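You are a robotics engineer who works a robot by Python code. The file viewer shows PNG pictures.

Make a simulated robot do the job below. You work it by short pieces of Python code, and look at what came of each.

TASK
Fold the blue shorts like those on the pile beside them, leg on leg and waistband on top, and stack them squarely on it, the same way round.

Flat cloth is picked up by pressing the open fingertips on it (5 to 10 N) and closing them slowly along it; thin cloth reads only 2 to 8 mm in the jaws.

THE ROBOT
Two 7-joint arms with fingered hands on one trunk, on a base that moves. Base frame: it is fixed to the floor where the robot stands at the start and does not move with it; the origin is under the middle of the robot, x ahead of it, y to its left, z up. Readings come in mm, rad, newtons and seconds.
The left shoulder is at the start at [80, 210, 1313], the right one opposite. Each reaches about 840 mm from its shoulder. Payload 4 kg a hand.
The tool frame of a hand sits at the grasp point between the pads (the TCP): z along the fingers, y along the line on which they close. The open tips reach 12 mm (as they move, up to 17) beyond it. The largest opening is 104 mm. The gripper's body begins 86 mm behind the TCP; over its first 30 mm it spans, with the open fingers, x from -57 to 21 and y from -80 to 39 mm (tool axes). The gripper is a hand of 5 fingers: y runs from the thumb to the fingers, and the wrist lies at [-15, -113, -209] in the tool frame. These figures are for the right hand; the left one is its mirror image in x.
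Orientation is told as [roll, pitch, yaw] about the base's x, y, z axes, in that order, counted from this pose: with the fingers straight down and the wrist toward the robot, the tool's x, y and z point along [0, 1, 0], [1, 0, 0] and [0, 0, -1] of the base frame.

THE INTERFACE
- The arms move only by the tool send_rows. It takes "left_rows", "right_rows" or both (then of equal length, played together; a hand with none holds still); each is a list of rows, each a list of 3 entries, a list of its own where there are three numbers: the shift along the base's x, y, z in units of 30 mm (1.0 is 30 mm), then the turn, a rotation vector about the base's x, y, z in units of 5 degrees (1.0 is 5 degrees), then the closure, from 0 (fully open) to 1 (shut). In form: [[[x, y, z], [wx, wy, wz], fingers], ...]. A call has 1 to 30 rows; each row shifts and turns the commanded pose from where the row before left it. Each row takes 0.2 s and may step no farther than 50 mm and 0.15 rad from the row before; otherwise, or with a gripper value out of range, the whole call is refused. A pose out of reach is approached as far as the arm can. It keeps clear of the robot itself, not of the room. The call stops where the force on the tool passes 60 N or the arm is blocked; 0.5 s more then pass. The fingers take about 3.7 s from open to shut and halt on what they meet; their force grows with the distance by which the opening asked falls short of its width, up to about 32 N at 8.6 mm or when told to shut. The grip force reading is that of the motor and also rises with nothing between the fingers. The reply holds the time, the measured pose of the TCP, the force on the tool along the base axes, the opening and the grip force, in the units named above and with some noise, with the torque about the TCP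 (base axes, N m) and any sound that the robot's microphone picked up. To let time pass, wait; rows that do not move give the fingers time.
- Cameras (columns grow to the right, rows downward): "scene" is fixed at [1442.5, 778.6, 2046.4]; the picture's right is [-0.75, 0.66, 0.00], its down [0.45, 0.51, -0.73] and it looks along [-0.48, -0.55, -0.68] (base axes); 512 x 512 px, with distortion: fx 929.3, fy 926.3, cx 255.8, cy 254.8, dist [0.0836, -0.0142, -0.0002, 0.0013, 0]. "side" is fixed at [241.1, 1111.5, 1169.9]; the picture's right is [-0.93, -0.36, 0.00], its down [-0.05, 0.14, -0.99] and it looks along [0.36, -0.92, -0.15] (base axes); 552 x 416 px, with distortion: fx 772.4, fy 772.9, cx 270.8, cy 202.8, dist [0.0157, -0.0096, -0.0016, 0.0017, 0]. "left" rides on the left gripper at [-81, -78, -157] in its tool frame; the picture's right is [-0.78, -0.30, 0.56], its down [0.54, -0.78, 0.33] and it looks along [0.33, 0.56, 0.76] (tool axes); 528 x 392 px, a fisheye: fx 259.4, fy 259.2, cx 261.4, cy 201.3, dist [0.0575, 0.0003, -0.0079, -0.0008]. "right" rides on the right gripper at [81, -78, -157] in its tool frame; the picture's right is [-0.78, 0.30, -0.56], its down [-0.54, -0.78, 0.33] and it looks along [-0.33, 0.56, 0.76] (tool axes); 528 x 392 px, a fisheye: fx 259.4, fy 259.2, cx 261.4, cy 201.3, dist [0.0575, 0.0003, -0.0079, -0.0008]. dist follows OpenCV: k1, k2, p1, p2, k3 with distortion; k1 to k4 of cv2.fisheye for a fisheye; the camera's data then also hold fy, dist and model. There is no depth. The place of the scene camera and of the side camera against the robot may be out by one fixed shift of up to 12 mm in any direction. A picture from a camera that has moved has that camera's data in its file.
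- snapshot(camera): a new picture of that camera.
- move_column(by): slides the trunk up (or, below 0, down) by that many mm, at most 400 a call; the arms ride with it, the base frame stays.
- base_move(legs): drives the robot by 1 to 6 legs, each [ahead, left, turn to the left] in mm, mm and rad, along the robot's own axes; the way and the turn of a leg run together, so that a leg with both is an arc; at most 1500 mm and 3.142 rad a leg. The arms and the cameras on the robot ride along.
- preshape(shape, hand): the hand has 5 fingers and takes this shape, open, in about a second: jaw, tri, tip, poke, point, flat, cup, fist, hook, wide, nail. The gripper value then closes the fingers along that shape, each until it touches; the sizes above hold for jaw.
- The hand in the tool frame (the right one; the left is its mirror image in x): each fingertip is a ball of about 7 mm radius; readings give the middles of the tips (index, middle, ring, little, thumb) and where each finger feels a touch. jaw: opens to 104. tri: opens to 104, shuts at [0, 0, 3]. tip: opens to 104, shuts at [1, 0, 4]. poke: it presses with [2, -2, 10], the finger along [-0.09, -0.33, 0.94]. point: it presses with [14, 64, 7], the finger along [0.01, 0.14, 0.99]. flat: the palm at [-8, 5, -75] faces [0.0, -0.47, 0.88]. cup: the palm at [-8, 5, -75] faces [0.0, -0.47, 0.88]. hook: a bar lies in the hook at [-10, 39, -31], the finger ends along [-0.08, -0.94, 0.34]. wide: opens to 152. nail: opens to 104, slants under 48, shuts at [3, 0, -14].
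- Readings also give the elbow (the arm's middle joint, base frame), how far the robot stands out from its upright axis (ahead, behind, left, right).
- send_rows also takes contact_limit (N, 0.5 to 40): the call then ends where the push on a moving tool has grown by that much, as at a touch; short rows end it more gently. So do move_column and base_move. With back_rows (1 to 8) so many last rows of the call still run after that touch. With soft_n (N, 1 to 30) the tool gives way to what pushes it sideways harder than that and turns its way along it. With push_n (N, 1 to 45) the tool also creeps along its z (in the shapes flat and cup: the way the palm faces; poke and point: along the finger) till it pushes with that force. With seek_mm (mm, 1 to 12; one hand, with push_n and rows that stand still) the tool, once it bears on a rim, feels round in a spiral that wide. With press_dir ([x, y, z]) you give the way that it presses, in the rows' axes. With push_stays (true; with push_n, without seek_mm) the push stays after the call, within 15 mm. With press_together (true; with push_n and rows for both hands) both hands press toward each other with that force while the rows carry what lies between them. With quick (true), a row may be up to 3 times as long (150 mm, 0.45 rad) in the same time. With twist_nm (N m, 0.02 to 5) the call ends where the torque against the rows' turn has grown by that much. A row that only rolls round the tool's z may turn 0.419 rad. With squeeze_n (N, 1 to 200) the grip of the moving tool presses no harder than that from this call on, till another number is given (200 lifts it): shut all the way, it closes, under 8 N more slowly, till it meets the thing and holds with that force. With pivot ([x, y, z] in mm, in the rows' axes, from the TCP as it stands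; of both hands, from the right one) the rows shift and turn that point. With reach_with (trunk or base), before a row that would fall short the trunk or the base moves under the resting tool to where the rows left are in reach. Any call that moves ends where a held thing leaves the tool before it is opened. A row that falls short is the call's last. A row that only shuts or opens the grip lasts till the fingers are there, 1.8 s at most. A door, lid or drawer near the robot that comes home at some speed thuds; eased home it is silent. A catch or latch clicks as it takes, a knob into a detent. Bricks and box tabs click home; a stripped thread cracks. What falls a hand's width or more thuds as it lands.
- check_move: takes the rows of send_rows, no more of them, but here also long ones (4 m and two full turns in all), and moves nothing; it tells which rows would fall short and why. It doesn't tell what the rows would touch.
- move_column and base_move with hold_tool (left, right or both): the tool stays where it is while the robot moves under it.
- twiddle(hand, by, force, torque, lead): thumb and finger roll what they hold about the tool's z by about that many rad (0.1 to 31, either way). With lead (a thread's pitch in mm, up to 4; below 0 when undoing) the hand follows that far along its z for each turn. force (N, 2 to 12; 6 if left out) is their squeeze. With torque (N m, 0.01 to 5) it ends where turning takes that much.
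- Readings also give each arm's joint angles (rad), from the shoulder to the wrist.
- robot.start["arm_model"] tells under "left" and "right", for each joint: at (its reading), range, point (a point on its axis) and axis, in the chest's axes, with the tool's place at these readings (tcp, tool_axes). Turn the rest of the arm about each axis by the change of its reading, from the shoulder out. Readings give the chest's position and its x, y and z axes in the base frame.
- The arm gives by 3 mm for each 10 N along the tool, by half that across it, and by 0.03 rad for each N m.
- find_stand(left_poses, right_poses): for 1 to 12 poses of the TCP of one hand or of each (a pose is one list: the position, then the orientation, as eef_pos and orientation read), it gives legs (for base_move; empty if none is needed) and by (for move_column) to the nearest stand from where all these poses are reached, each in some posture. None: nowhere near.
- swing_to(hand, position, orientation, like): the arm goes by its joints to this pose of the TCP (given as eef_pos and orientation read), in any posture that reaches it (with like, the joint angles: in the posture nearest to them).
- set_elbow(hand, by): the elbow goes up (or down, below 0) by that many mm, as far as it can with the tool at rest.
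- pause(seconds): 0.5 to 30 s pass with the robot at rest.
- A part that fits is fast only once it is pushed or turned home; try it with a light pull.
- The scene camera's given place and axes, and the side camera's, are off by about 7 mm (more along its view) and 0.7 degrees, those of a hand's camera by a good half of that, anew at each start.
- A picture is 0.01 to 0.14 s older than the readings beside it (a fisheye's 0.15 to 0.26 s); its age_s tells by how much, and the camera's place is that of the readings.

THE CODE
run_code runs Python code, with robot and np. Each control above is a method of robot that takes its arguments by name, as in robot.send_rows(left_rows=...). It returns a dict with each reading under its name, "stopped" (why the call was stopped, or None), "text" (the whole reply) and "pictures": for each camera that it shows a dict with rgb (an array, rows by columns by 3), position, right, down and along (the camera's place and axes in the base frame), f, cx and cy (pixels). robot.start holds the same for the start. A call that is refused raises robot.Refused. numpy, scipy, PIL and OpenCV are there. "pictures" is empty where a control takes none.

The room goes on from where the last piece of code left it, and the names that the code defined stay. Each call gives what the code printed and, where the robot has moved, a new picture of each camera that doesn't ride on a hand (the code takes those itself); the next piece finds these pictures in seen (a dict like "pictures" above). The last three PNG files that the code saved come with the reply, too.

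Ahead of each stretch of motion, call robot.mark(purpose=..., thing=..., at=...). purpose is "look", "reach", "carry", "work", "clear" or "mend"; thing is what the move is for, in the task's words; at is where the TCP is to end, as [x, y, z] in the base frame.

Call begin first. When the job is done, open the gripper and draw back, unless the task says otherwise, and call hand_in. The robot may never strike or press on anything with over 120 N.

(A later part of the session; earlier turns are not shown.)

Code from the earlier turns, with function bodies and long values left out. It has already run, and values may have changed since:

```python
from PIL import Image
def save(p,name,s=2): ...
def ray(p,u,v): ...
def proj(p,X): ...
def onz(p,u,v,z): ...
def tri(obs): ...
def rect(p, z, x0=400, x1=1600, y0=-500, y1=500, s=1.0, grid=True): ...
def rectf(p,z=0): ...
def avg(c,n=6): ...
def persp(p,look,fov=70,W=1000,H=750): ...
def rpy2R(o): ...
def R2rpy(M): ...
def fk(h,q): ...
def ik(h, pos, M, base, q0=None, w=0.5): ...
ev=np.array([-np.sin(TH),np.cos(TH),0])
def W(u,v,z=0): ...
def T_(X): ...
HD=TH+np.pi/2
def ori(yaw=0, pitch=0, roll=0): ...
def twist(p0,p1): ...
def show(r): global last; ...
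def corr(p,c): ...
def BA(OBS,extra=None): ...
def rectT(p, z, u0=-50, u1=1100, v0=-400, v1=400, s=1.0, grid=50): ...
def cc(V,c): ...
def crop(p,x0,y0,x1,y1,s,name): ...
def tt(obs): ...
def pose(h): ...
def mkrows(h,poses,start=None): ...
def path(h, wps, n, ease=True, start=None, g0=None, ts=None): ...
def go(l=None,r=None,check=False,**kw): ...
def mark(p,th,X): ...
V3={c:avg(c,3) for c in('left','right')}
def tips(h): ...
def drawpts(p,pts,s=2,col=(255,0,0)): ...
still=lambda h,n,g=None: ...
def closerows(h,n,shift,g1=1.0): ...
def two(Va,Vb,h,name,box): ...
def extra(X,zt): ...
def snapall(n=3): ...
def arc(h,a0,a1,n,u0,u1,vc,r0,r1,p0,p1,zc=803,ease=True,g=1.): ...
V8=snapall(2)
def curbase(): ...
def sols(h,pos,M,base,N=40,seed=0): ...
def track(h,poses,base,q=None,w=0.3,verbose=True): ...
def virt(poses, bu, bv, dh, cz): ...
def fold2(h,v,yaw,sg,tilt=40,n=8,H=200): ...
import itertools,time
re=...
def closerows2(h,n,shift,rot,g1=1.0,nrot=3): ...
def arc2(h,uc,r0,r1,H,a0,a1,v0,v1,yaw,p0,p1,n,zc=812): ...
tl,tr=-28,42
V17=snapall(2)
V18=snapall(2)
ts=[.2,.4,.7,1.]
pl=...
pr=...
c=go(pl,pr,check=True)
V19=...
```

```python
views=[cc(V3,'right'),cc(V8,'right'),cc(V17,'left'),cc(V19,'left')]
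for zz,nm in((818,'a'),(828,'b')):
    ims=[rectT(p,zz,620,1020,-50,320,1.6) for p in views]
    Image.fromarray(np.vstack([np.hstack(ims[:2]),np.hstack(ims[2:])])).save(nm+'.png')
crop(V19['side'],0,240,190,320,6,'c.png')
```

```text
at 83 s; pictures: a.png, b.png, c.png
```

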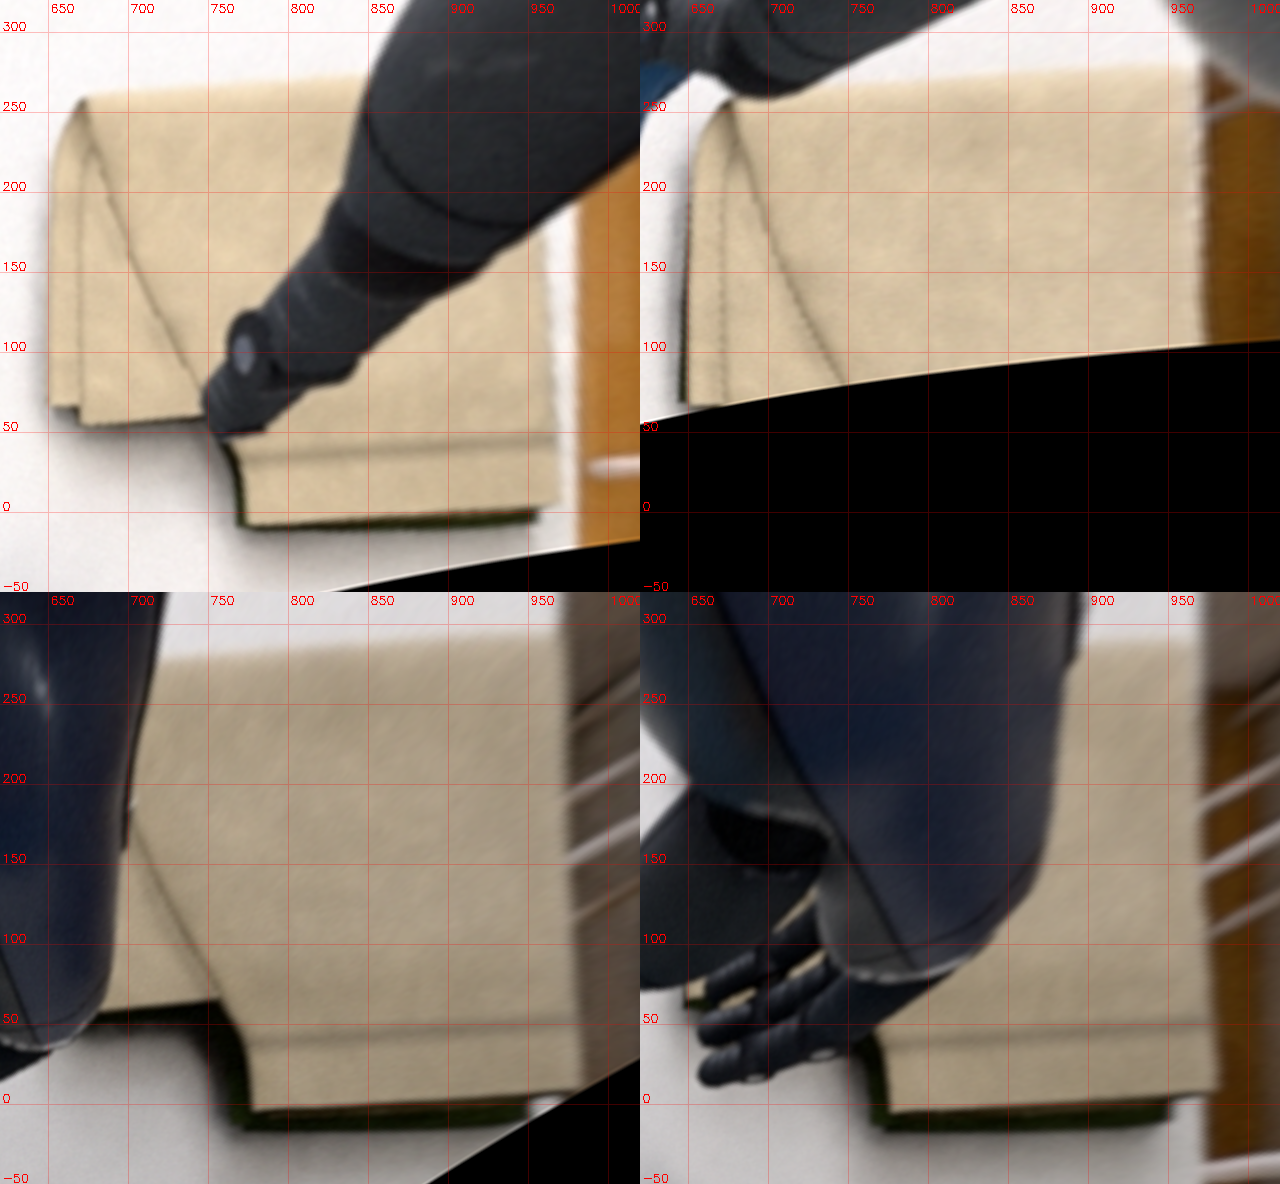

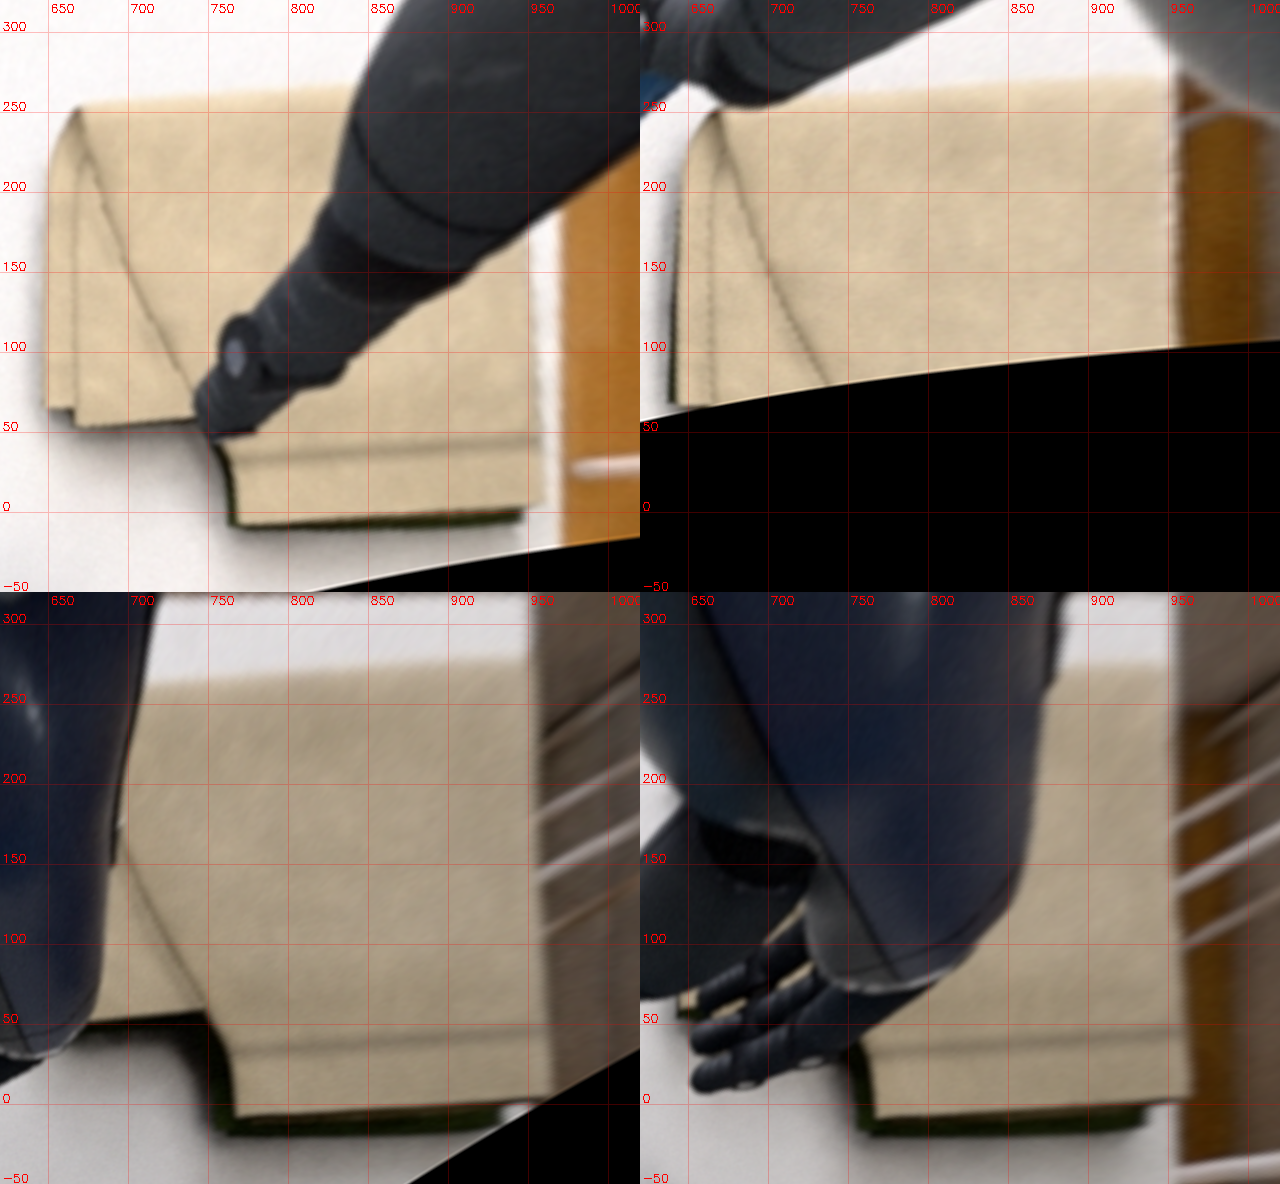

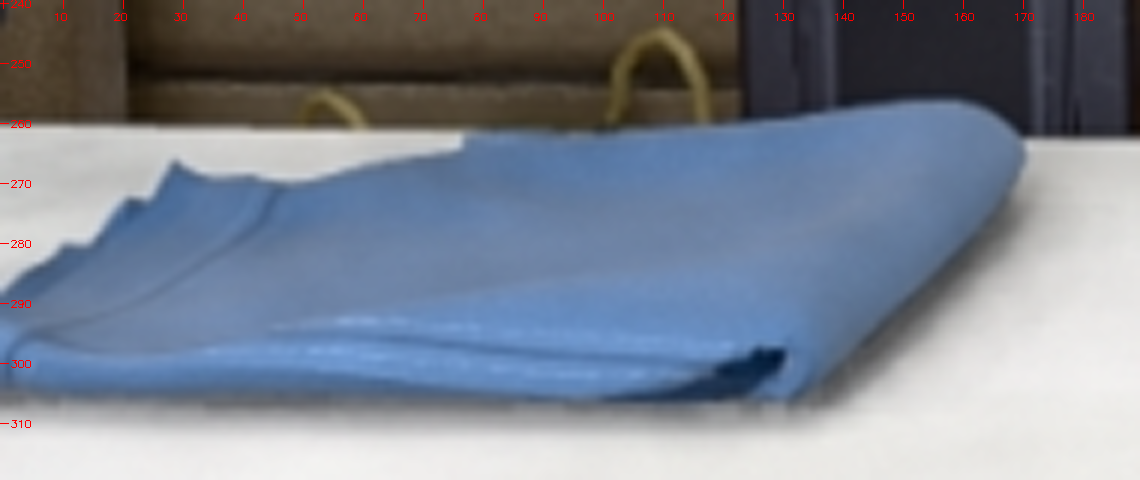

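```python
def rigid(A,B):
    A=np.array(A,float);B=np.array(B,float);a=A-A.mean(0);b=B-B.mean(0)
    th=np.arctan2((a[:,0]*b[:,1]-a[:,1]*b[:,0]).sum(),(a*b).sum());Rm=np.array([[np.cos(th),-np.sin(th)],[np.sin(th),np.cos(th)]])
    t=B.mean(0)-Rm@A.mean(0);return th,Rm,t,(A@Rm.T+t-B).round()
PILE=[(950,275),(668,256),(960,3),(768,-7),(651,67)]
th,Rm,tr_,res=rigid([(325,6),(316,-260),(592,11),(587,-173),(520,-295)],PILE);print(np.degrees(th),res)
print(Rm@[365,-40]+tr_,Rm@[360,-215]+tr_)
def short(c): return ' / '.join(re.sub(r'; another.*|; with reach.*|; the last pose.*|; no clear.*|\(1 is at the shoulder\)','',x)[:140] for x in c.split('left fingertips')[0].strip().split('\n'))
t0=time.time()
for yl,yr in((70,108),(62,98)):
  for bu,bv,dh in((700,-540,45),(620,-500,35),(560,-520,25),(640,-580,40)):
    l=[(W(450,-215,900),ori(10,0),.4),(W(340,-215,870),ori(yl,-5),.4),(W(340,-215,815),ori(yl,-5),.4),(W(365,-215,815),ori(yl,-5),1),(W(430,-215,930),ori(yl-8,0),1),(W(470,-200,1050),ori(yl-30,0),1)]
    r_=[(W(500,-40,900),ori(90,0),.4),(W(345,-40,870),ori(yr,-5),.4),(W(345,-40,815),ori(yr,-5),.4),(W(370,-40,815),ori(yr,-5),1),(W(455,-42,930),ori(yr-8,0),1),(W(560,-50,1050),ori(yr-30,0),1)]
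    print(yl,yr,bu,bv,dh,short(go(virt(l,bu,bv,dh,1313),virt(r_,bu,bv,dh,1313),check=True)))
print(time.time()-t0)
```

```text
-87.18335905806552 [[-10.  -6.]
 [  6.   9.]
 [ -1.  -1.]
 [  6.   5.]
 [ -2.  -8.]]
[896.41512733 226.69766017] [721.38084424 223.09214417]
70 108 700 -540 45 every row is in reach
70 108 620 -500 35 every row is in reach
70 108 560 -520 25 every row is in reach
70 108 640 -580 40 every row is in reach
62 98 700 -540 45 every row is in reach
62 98 620 -500 35 every row is in reach
62 98 560 -520 25 every row is in reach
62 98 640 -580 40 every row is in reach
5.324705600738525
at 83 s; pictures: scene, side
```

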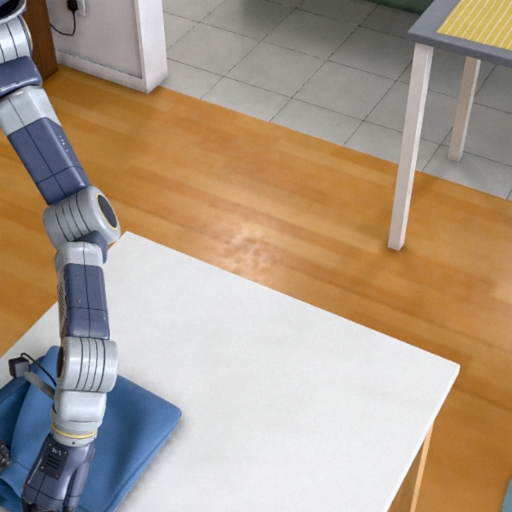

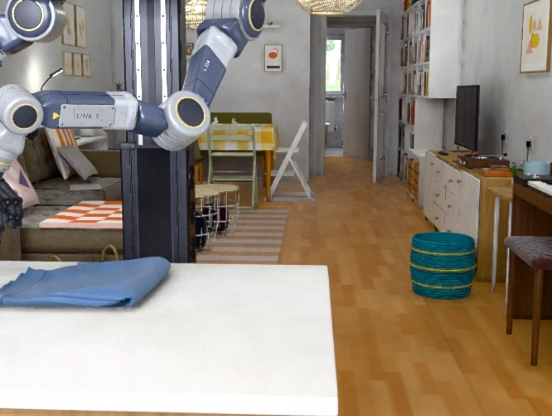

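```python
YL,YR=68,106
def pk(u,v,z,phi,pit=0,g=1,half=(2.5,87.5)):
    c,s=np.cos(np.radians(phi)),np.sin(np.radians(phi));d=np.array([[c,-s],[s,c]])@np.array(half)
    return (W(u-d[0],v-d[1],z),ori(YL+phi,pit),g),(W(u+d[0],v+d[1],z),ori(YR+phi,pit),g)
pick=[pk(342,-128,870,0,-5),pk(342,-128,818,0,-5),pk(365,-128,818,0,-5),pk(430,-128,930,0),pk(510,-125,1050,-10)]
mid=[pk(590,-120,1060,-32),pk(680,-110,1065,-55),pk(760,-95,1060,-75)]
lay=[pk(800,-70,1050,-87),pk(802,0,1000,-87),pk(805,80,945,-87),pk(807,160,890,-87),pk(809,225,848,-87),pk(809,240,900,-87)]
pre=[((W(450,-215,900),ori(10,0),.4),(W(500,-40,900),ori(90,0),.4))]
def chk(seq,bu,bv,dh,cz=1313): return short(go(virt([s[0] for s in seq],bu,bv,dh,cz),virt([s[1] for s in seq],bu,bv,dh,cz),check=True))
for st in((600,-400,0),(600,-430,0),(600,-430,10),(610,-400,-10),(560,-400,0)):
    print('all',st,chk(pre+pick+mid+lay,*st))
```

```text
all (600, -400, 0) left hand would fall short: row 8, 9, 10, 11, 12, 13, 14, 15 (row 8: the arm would meet the robot's body; short by 62.0 mm and 0.332 rad
all (600, -430, 0) left hand would fall short: row 6, 7, 8, 9, 10, 11, 12, 13, 14, 15 (row 6: the arm would meet the robot's body; short by 23.0 mm and 0.035 r
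all (600, -430, 10) left hand would fall short: row 6, 7, 8, 9, 10, 11, 12, 13, 14, 15 (row 6: the arm would meet the robot's body; short by 23.0 mm and 0.035 r
all (610, -400, -10) left hand would fall short: row 8, 9, 10, 11, 12, 13, 14, 15 (row 8: the arm would meet the robot's body; short by 34.0 mm and 0.192 rad / right hand would fall short: row 3 (row 3: joint 4 at its end ; short by 10.0 mm and 0.0 rad
all (560, -400, 0) left hand would fall short: row 6, 7, 8, 9, 10, 11, 12, 13, 14, 15 (row 6: the arm would meet the robot's body; short by 34.0 mm and 0.052 r
at 83 s; pictures: scene, side
```

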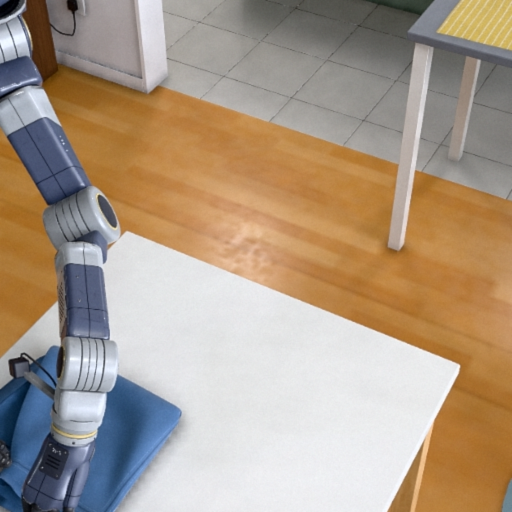

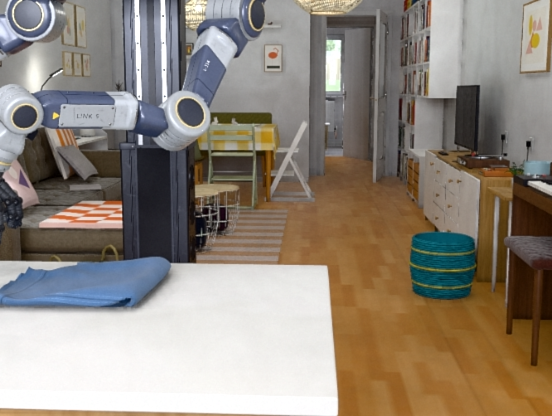

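```python
def rel2world(pt,Bfrom,Bto):
    # where a point riding with the base at Bfrom is when the base is at Bto
    d=np.radians(Bto[2]-Bfrom[2]);c,s=np.cos(d),np.sin(d)
    return np.array(Bto[:2])+np.array([[c,-s],[s,c]])@(np.array(pt)-np.array(Bfrom[:2]))
def chain(parts,cz=1313):
    l=[];r_=[]
    for seq,B in parts:
        l+=virt([s[0] for s in seq],*B,cz);r_+=virt([s[1] for s in seq],*B,cz)
    return short(go(l,r_,check=True))
for B1 in((620,-520,35),(640,-540,45)):
  for B2 in((610,-400,-10),(610,-430,-10),(610,-430,-18),(630,-450,-10),(610,-400,0)):
    for v0 in(-70,-30):
        m=rel2world((800,v0),B2,B1);ph=-87+(B1[2]-B2[2])
        p1=pre+pick[:3]+[pk(400,-128,890,0),pk(.5*(400+m[0])+15,.5*(-128+m[1]),975,ph*.3),pk(m[0],m[1],1050,ph)]
        p2=[pk(802,v0+60,1005,-87)]+lay[2:]
        print(B1,B2,v0,m.round(),chain([(p1,B1),(p2,B2)]))
```

```text
(620, -520, 35) (610, -400, -10) -70 [ 521. -152.] every row is in reach
(620, -520, 35) (610, -400, -10) -30 [ 493. -124.] every row is in reach
(620, -520, 35) (610, -430, -10) -70 [ 500. -131.] every row is in reach
(620, -520, 35) (610, -430, -10) -30 [ 472. -103.] every row is in reach
(620, -520, 35) (610, -430, -18) -70 [ 447. -152.] right hand would fall short: row 11, 12 (row 11: joint 4 at its end ; short by 11.0 mm and 0.0 rad
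(620, -520, 35) (610, -430, -18) -30 [ 415. -128.] right hand would fall short: row 11, 12 (row 11: joint 4 at its end ; short by 11.0 mm and 0.0 rad
(620, -520, 35) (630, -450, -10) -70 [ 472. -131.] every row is in reach
(620, -520, 35) (630, -450, -10) -30 [ 443. -103.] every row is in reach
(620, -520, 35) (610, -400, 0) -70 [ 586. -141.] every row is in reach
(620, -520, 35) (610, -400, 0) -30 [ 563. -108.] every row is in reach
(640, -540, 45) (610, -400, -10) -70 [ 479. -195.] every row is in reach
(640, -540, 45) (610, -400, -10) -30 [ 446. -172.] every row is in reach
(640, -540, 45) (610, -430, -10) -70 [ 454. -178.] every row is in reach
(640, -540, 45) (610, -430, -10) -30 [ 421. -155.] every row is in reach
(640, -540, 45) (610, -430, -18) -70 [ 405. -207.] right hand would fall short: row 11, 12 (row 11: joint 4 at its end ; short by 11.0 mm and 0.0 rad
(640, -540, 45) (610, -430, -18) -30 [ 370. -189.] right hand would fall short: row 11, 12 (row 11: joint 4 at its end ; short by 11.0 mm and 0.0 rad
(640, -540, 45) (630, -450, -10) -70 [ 426. -183.] every row is in reach
(640, -540, 45) (630, -450, -10) -30 [ 393. -160.] every row is in reach
(640, -540, 45) (610, -400, 0) -70 [ 541. -172.] every row is in reach
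(640, -540, 45) (610, -400, 0) -30 [ 513. -144.] every row is in reach
at 83 s; pictures: scene, side
```

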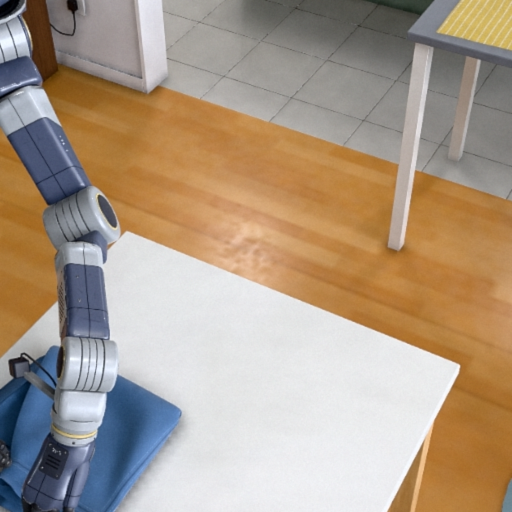

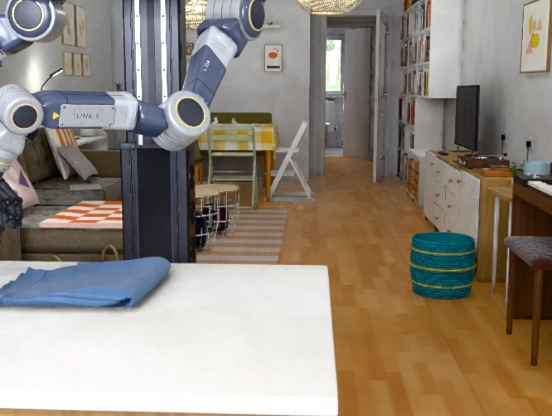

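```python
SPH=[(6,30,0,10),(-11,30,0,10),(-28,30,0,10),(-43,30,-12,10),(6,40,-40,13),(-20,42,-40,13),(-45,38,-45,12),(5,20,-88,18),(-20,22,-88,18),(-42,15,-88,16),(-15,-20,-120,42),(-15,-55,-155,42),(-15,-113,-209,52),(0,-35,0,10),(0,-50,-40,15),(0,-45,-80,24),(81,-78,-157,24),(55,-90,-180,12),(30,-100,-195,12)]
def sph(h,p,M):
    a=np.array(SPH,float);c=a[:,:3].copy()
    if h=='left': c[:,0]*=-1
    return p+c@M.T,a[:,3]
def gap(l,r_):
    out=[]
    for a,b in zip(l,r_):
        ca,ra=sph('left',a[0],a[1]);cb,rb=sph('right',b[0],b[1])
        out.append(int((np.linalg.norm(ca[:,None]-cb[None],axis=2)-ra[:,None]-rb[None]).min()))
    return out
B1=(620,-520,35)
mark('reach','folded blue shorts',W(342,-49,870))
b=last['robot x, y, heading'];r=robot.base_move(legs=[twist(b,[*W(*B1[:2])[:2],HD+np.radians(B1[2])])]);show(r)
V20=snapall(3)
Image.fromarray(np.hstack([rectT(cc(V20,c),818,270,650,-330,80,1.5) for c in('scene','left','right')])).save('b.png')
ts=[.3,.6,.85,1.]
pl=path('left',[(W(410,-50,915),ori(-20,-5),.5),(W(345,-150,910),ori(30,-5),.42),(W(335,-190,890),ori(62,-6),.4),(W(335,-194,868),ori(YL,-6),.4)],24,ts=ts)
pr=path('right',[(W(600,-100,912),ori(120,15),.5),(W(500,-50,910),ori(113,5),.42),(W(375,-48,892),ori(108,-4),.4),(W(342,-49,868),ori(YR,-6),.4)],24,ts=ts)
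print(gap(pl,pr));print(short(go(pl,pr,check=True)))
```

```text
t 85.3 stopped None base [1362.6, -380.6, 2.498] uv [ 620. -516.] chest [1363.7, -379.4, 1314.1]
left uvz [516.  -32.6 910.2] rpy [0.0, 0.136, 0.935] F [-0.2, 0.7, -0.1] w 41.4 gf 0.1 q [-0.449, 0.866, -0.564, 0.824, 0.763, -1.22, -0.768]
right uvz [ 610.2 -138.1  908.4] rpy [0.003, -0.382, -2.213] F [0.2, -0.6, 1.9] w 41.8 gf 0.1 q [1.536, 1.077, -2.066, 1.552, 2.178, -1.134, -1.843]
[63, 69, 76, 82, 87, 94, 102, 111, 114, 111, 108, 104, 100, 91, 84, 71, 44, 21, 5, -2, -7, -11, -14, -16]
every row is in reach
at 85 s; pictures: scene, side, b.png
```

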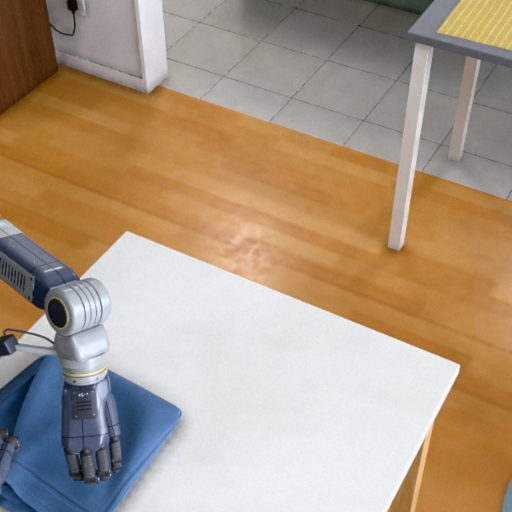

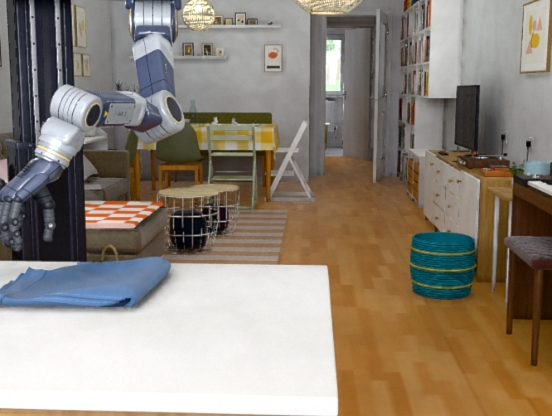

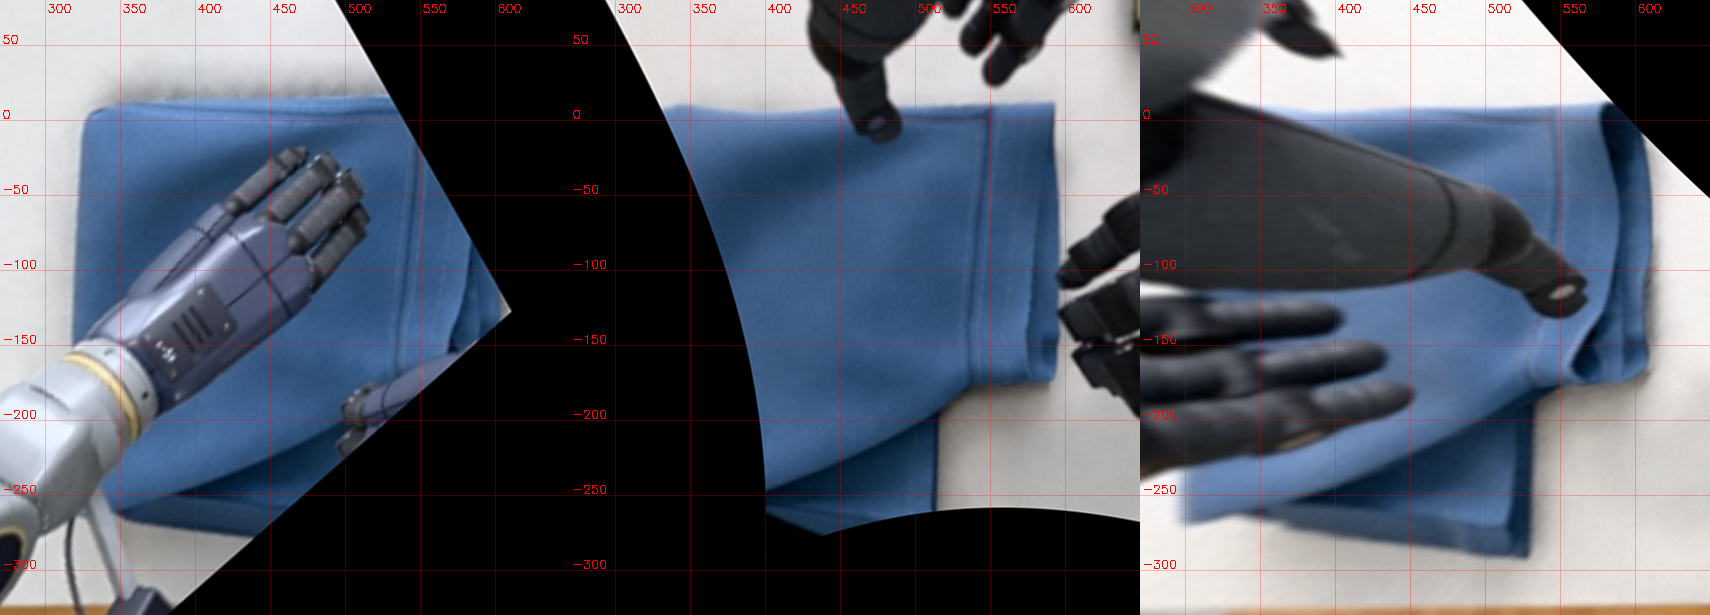

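```python
YL,YR,RL=64,110,8
def pk(u,v,z,phi,pit=0,g=1,half=(4,88)):
    c,s=np.cos(np.radians(phi)),np.sin(np.radians(phi));d=np.array([[c,-s],[s,c]])@np.array(half)
    return (W(u-d[0],v-d[1],z),ori(YL+phi,pit,-RL),g),(W(u+d[0],v+d[1],z),ori(YR+phi,pit,RL),g)
pl=path('left',[(W(410,-50,915),ori(-20,-5,-3),.5),(W(345,-150,910),ori(30,-5,-6),.42),(W(335,-190,890),ori(60,-6,-RL),.4),(W(335,-194,868),ori(YL,-6,-RL),.4)],24,ts=ts)
pr=path('right',[(W(600,-100,912),ori(120,15,2),.5),(W(500,-50,910),ori(115,5,6),.42),(W(375,-46,892),ori(111,-4,RL),.4),(W(342,-46,868),ori(YR,-6,RL),.4)],24,ts=ts)
print(gap(pl,pr));print(go(pl,pr,check=True))
B2=(610,-420,-8);m=rel2world((800,-70),B2,B1);ph=-87+(B1[2]-B2[2])
p1=[(pl[11],pr[11]),(pl[-1],pr[-1]),pk(365,-122,818,0,-6),pk(400,-122,890,0),pk(.5*(400+m[0])+15,.5*(-122+m[1]),975,ph*.3),pk(m[0],m[1],1050,ph)]
p2=[pk(802,0,1000,-87),pk(805,80,945,-87),pk(807,160,890,-87),pk(809,225,848,-87),pk(809,240,900,-87)]
print(m,chain([(p1,B1),(p2,B2)]),gap([s[0] for s in p1+p2],[s[1] for s in p1+p2]))
```

```text
[63, 69, 76, 83, 89, 97, 104, 112, 119, 121, 120, 119, 118, 112, 108, 95, 80, 63, 52, 47, 44, 42, 40, 39]
every row is in reach
left fingertips at the last pose, as now bent (base frame): [[965.0, -155.0, 862.0], [963.0, -172.0, 860.0], [960.0, -189.0, 861.0], [956.0, -205.0, 871.0], [1021.0, -169.0, 868.0]]
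right fingertips at the last pose, as now bent (base frame): [[935.0, -44.0, 862.0], [925.0, -30.0, 859.0], [913.0, -17.0, 861.0], [902.0, -6.0, 871.0], [976.0, -4.0, 868.0]]
[ 520.25777729 -134.44651602] every row is in reach [119, 39, 67, 81, 81, 81, 81, 81, 81, 81, 81]
at 85 s; pictures: scene, side
```

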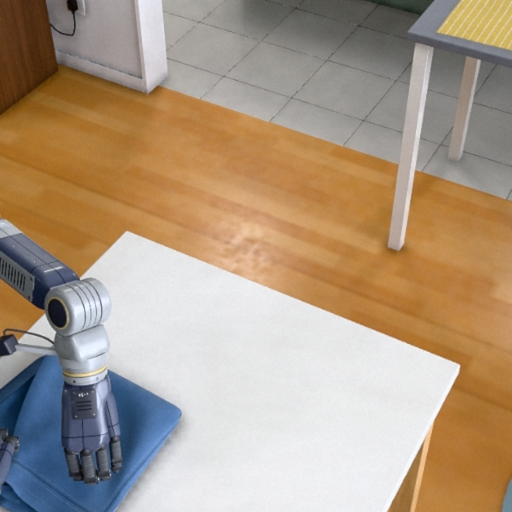

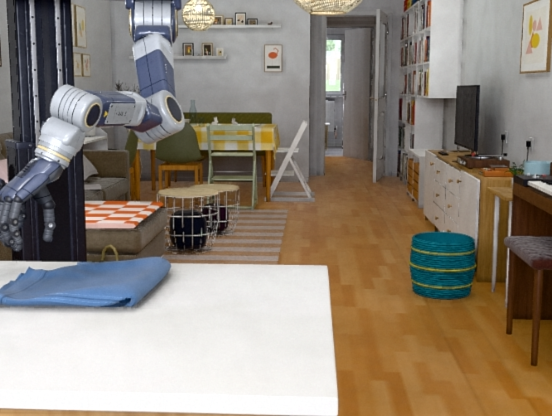

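```python
r=go(pl,pr)
V21=snapall(3)
for h,n in(('left','l'),('right','r')):
    tp=tips(h);print(tp);Image.fromarray(drawpts(cc(V21,h),[W(*t) for t in tp]+[W(t[0],t[1],806) for t in tp])).save(n+'.png')
Image.fromarray(np.hstack([rectT(cc(V21,h),820,260,480,-310,50,2.2,25) for h in('left','right')])).save('a.png')
```

```text
Traceback (most recent call last):
  File "code43", line 2, in <module>
    r=go(pl,pr)
  File "code12", line 29, in go
    res=robot.send_rows(**a,**kw)
Refused: row 10 steps farther than a row can; nothing moved
at 85 s; pictures: scene, side
```

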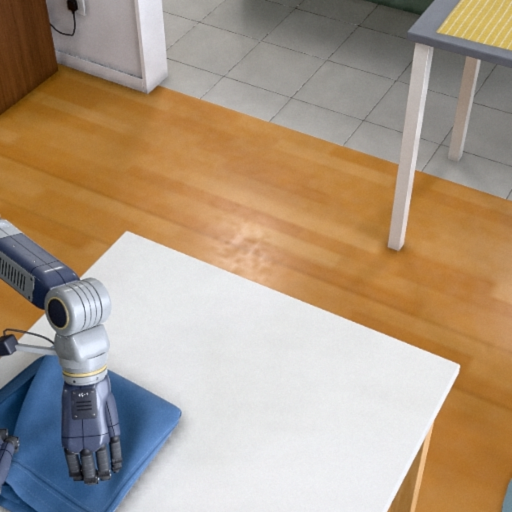

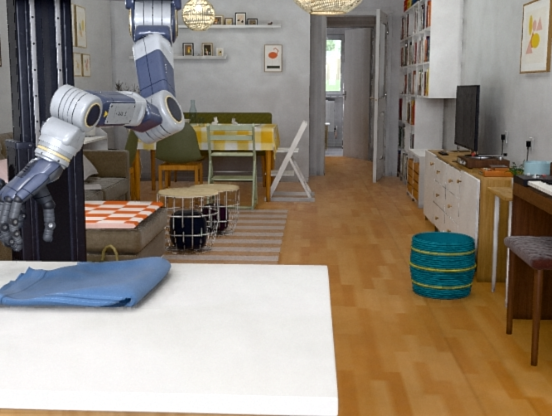

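```python
pl=path('left',[(W(410,-50,915),ori(-18,-5,-3),.5),(W(345,-150,910),ori(27,-5,-6),.42),(W(335,-190,890),ori(58,-6,-RL),.4),(W(335,-194,868),ori(YL,-5.5,-RL),.4)],27,ts=ts)
pr=path('right',[(W(600,-100,912),ori(120,15,2),.5),(W(500,-50,910),ori(115,5,6),.42),(W(375,-46,892),ori(111,-4,RL),.4),(W(342,-46,868),ori(YR,-5.5,RL),.4)],27,ts=ts)
print(max(np.linalg.norm(x[1]) for x in mkrows('left',pl))*np.radians(5),min(gap(pl,pr)),short(go(pl,pr,check=True)))
r=go(pl,pr)
V21=snapall(3)
for h,n in(('left','l'),('right','r')):
    tp=tips(h);print(tp);Image.fromarray(drawpts(cc(V21,h),[W(*t) for t in tp]+[W(t[0],t[1],806) for t in tp])).save(n+'.png')
Image.fromarray(np.hstack([rectT(cc(V21,h),820,260,480,-310,50,2.2,25) for h in('left','right')])).save('a.png')
```

```text
0.13392981015596106 40 every row is in reach
t 91.7 stopped None base [1362.8, -380.7, 2.498] uv [ 620. -516.] chest [1363.9, -380.1, 1313.9]
left uvz [ 335.5 -195.   868.1] rpy [-0.141, 0.1, 3.002] F [0.6, -1.0, -0.8] w 61.4 gf 0.2 q [-0.202, 0.084, -0.417, 1.665, -0.41, -1.393, 1.185]
right uvz [343.3 -46.3 868.2] rpy [0.143, 0.096, -2.475] F [0.9, 0.1, 1.1] w 61.2 gf 0.1 q [0.274, 1.21, -1.848, 0.778, 2.107, -0.869, -1.028]
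['left_moment: [0.14, 0.08, -0.17]', 'left_fingertips: [[-5.8, 37.2, 4.5], [11.5, 37.9, 4.5], [27.8, 39.4, 0.0], [43.0, 40.8, -12.1], [0.2, -39.1, 2.6]]', 'right_moment: [0.16, 0.14, 0.14]', 'right_fingertips: [[5.9, 37.3, 3.9], [-10.8, 38.7, 4.4], [-27.9, 38.4, -0.5], [-42.1, 40.5, -12.2], [0.0, -39.0, 3.4]]', "left joints allow a turn about the tool's z of: [4.189, -1.047]", "right joints allow a turn about the tool's z of: [0.524, -0.524]"]
[[ 305.5 -173.1  860.8]
 [ 297.5 -188.2  858.3]
 [ 288.5 -202.5  860.3]
 [ 279.  -216.5  869.9]
 [ 370.7 -212.2  869.4]]
[[310.8 -64.9 861.6]
 [304.2 -49.8 858.6]
 [298.3 -33.2 861.1]
 [290.1 -19.4 870.4]
 [380.3 -33.5 868.6]]
at 92 s; pictures: scene, side, l.png, r.png, a.png
```

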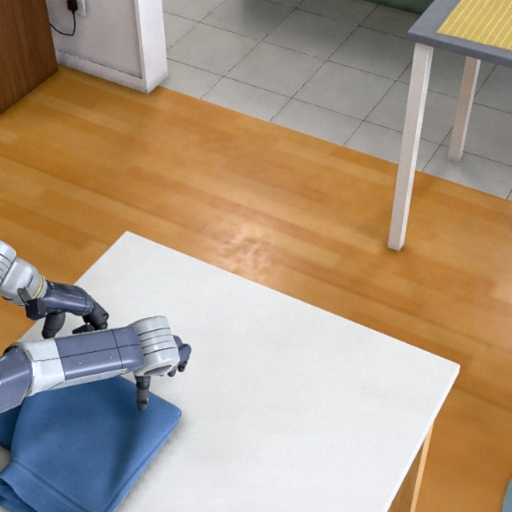

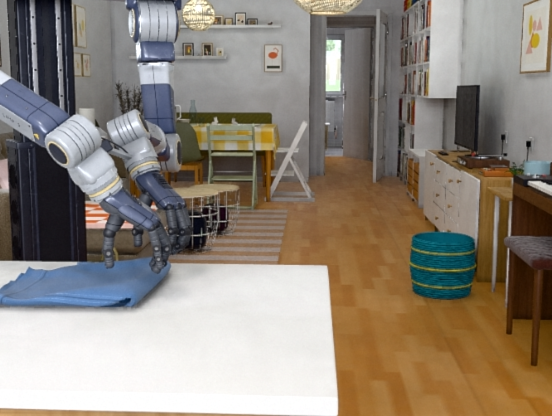

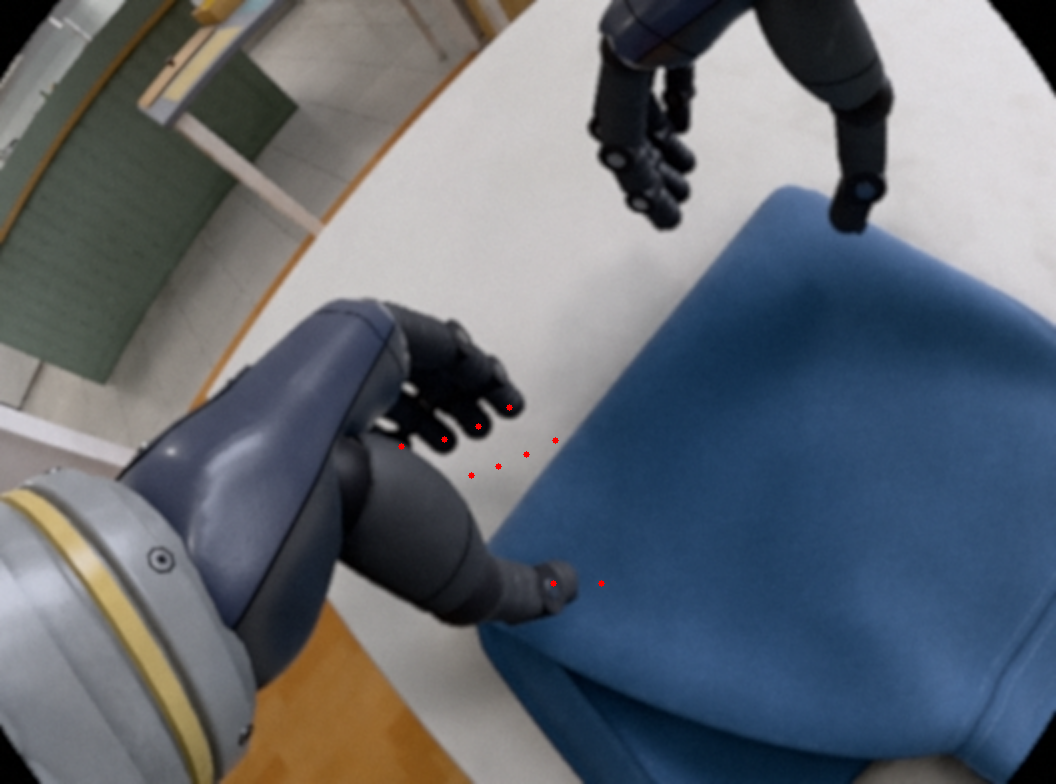

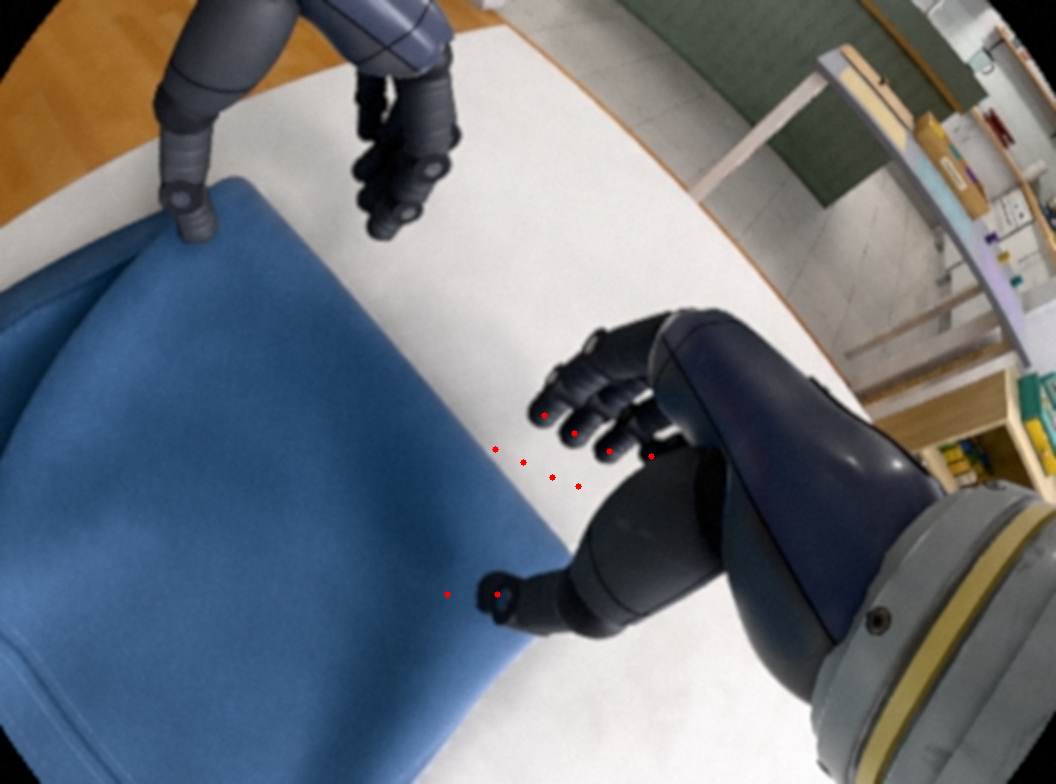

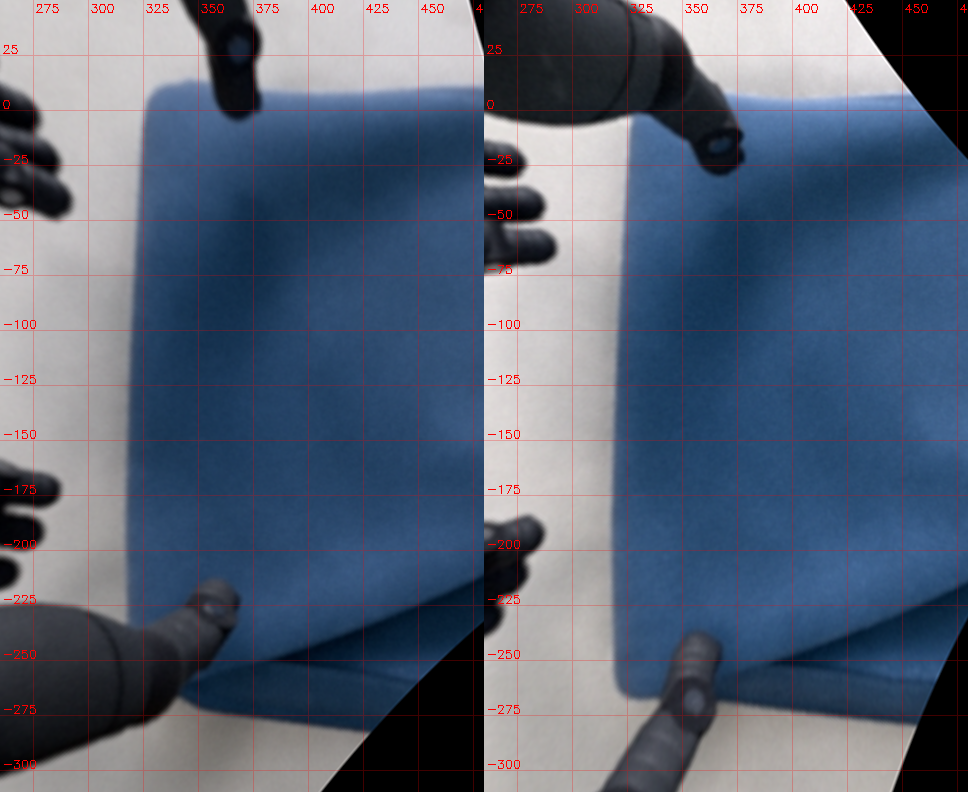

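```python
r=go(path('left',[(W(335,-194,826),ori(YL,-4.5,-RL),.4)],5),path('right',[(W(342,-47,826),ori(YR,-4.5,RL),.4)],5))
r=robot.send_rows(left_rows=still('left',8),right_rows=still('right',8),push_n=8);show(r)
for h in('left','right'): print(h,tips(h),r[h+'_moment'],np.array(r[h+'_moment'])@ev,r[h+'_mean force'],r.get(h+'_touch'))
V22=snapall(2)
save(V22['left'],'l.png');save(V22['right'],'r.png')
crop(V22['side'],40,220,200,320,7,'a.png')
```

```text
t 93.1 stopped None base [1362.8, -380.7, 2.498] uv [ 620. -516.] chest [1363.9, -380.1, 1313.9]
left uvz [ 334.6 -195.   826.1] rpy [-0.134, 0.08, 3.011] F [-0.7, -0.1, -0.5] w 61.4 gf 0.1 q [-0.208, 0.058, -0.421, 1.543, -0.461, -1.265, 1.26]
right uvz [342.  -47.1 825.7] rpy [0.141, 0.077, -2.473] F [0.3, 0.4, 1.4] w 61.2 gf 0.2 q [0.213, 1.1, -1.782, 0.62, 2.11, -0.862, -1.162]
['left_moment: [0.12, -0.08, 0.06]', 'left_fingertips: [[-5.8, 37.2, 4.5], [11.5, 37.9, 4.5], [27.8, 39.4, 0.0], [43.0, 40.8, -12.1], [0.2, -39.1, 2.6]]', 'right_moment: [0.08, -0.03, 0.13]', 'right_fingertips: [[5.9, 37.3, 3.9], [-10.8, 38.7, 4.4], [-27.9, 38.4, -0.5], [-42.1, 40.5, -12.2], [0.0, -39.0, 3.4]]', "left joints allow a turn about the tool's z of: [4.014, -2.269]", "right joints allow a turn about the tool's z of: [0.349, -0.349]"]
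t 95.0 stopped None base [1362.8, -380.7, 2.498] uv [ 620. -516.] chest [1365.0, -381.6, 1314.0]
left uvz [ 335.6 -193.2  815.9] rpy [-0.14, 0.07, 3.012] F [-0.1, -3.2, 8.1] w 61.2 gf 0.1 q [-0.213, 0.061, -0.424, 1.501, -0.478, -1.227, 1.295]
right uvz [343.  -48.5 816.5] rpy [0.14, 0.077, -2.473] F [0.4, 1.4, 5.6] w 61.6 gf 0.1 q [0.195, 1.077, -1.765, 0.579, 2.112, -0.864, -1.192]
left [[ 305.2 -171.4  809.7]
 [ 296.9 -186.5  809.1]
 [ 288.5 -201.   809.3]
 [ 279.4 -215.2  819. ]
 [ 371.  -210.   816. ]] [0.05, 0.16, 0.07] 0.13620845362433437 [-0.52, -2.17, 4.23] [None, [14.6, 36.7, 11.0], None, None, None]
right [[310.5 -67.1 810.6]
 [303.8 -52.  807.7]
 [297.8 -35.4 810.2]
 [289.8 -21.7 819.6]
 [380.  -35.5 816.1]] [-0.11, -0.04, 0.17] -0.003437848949261614 [0.75, 1.37, 2.94] [None, [-14.8, 37.6, 12.0], None, None, None]
at 95 s; pictures: scene, side, l.png, r.png, a.png
```

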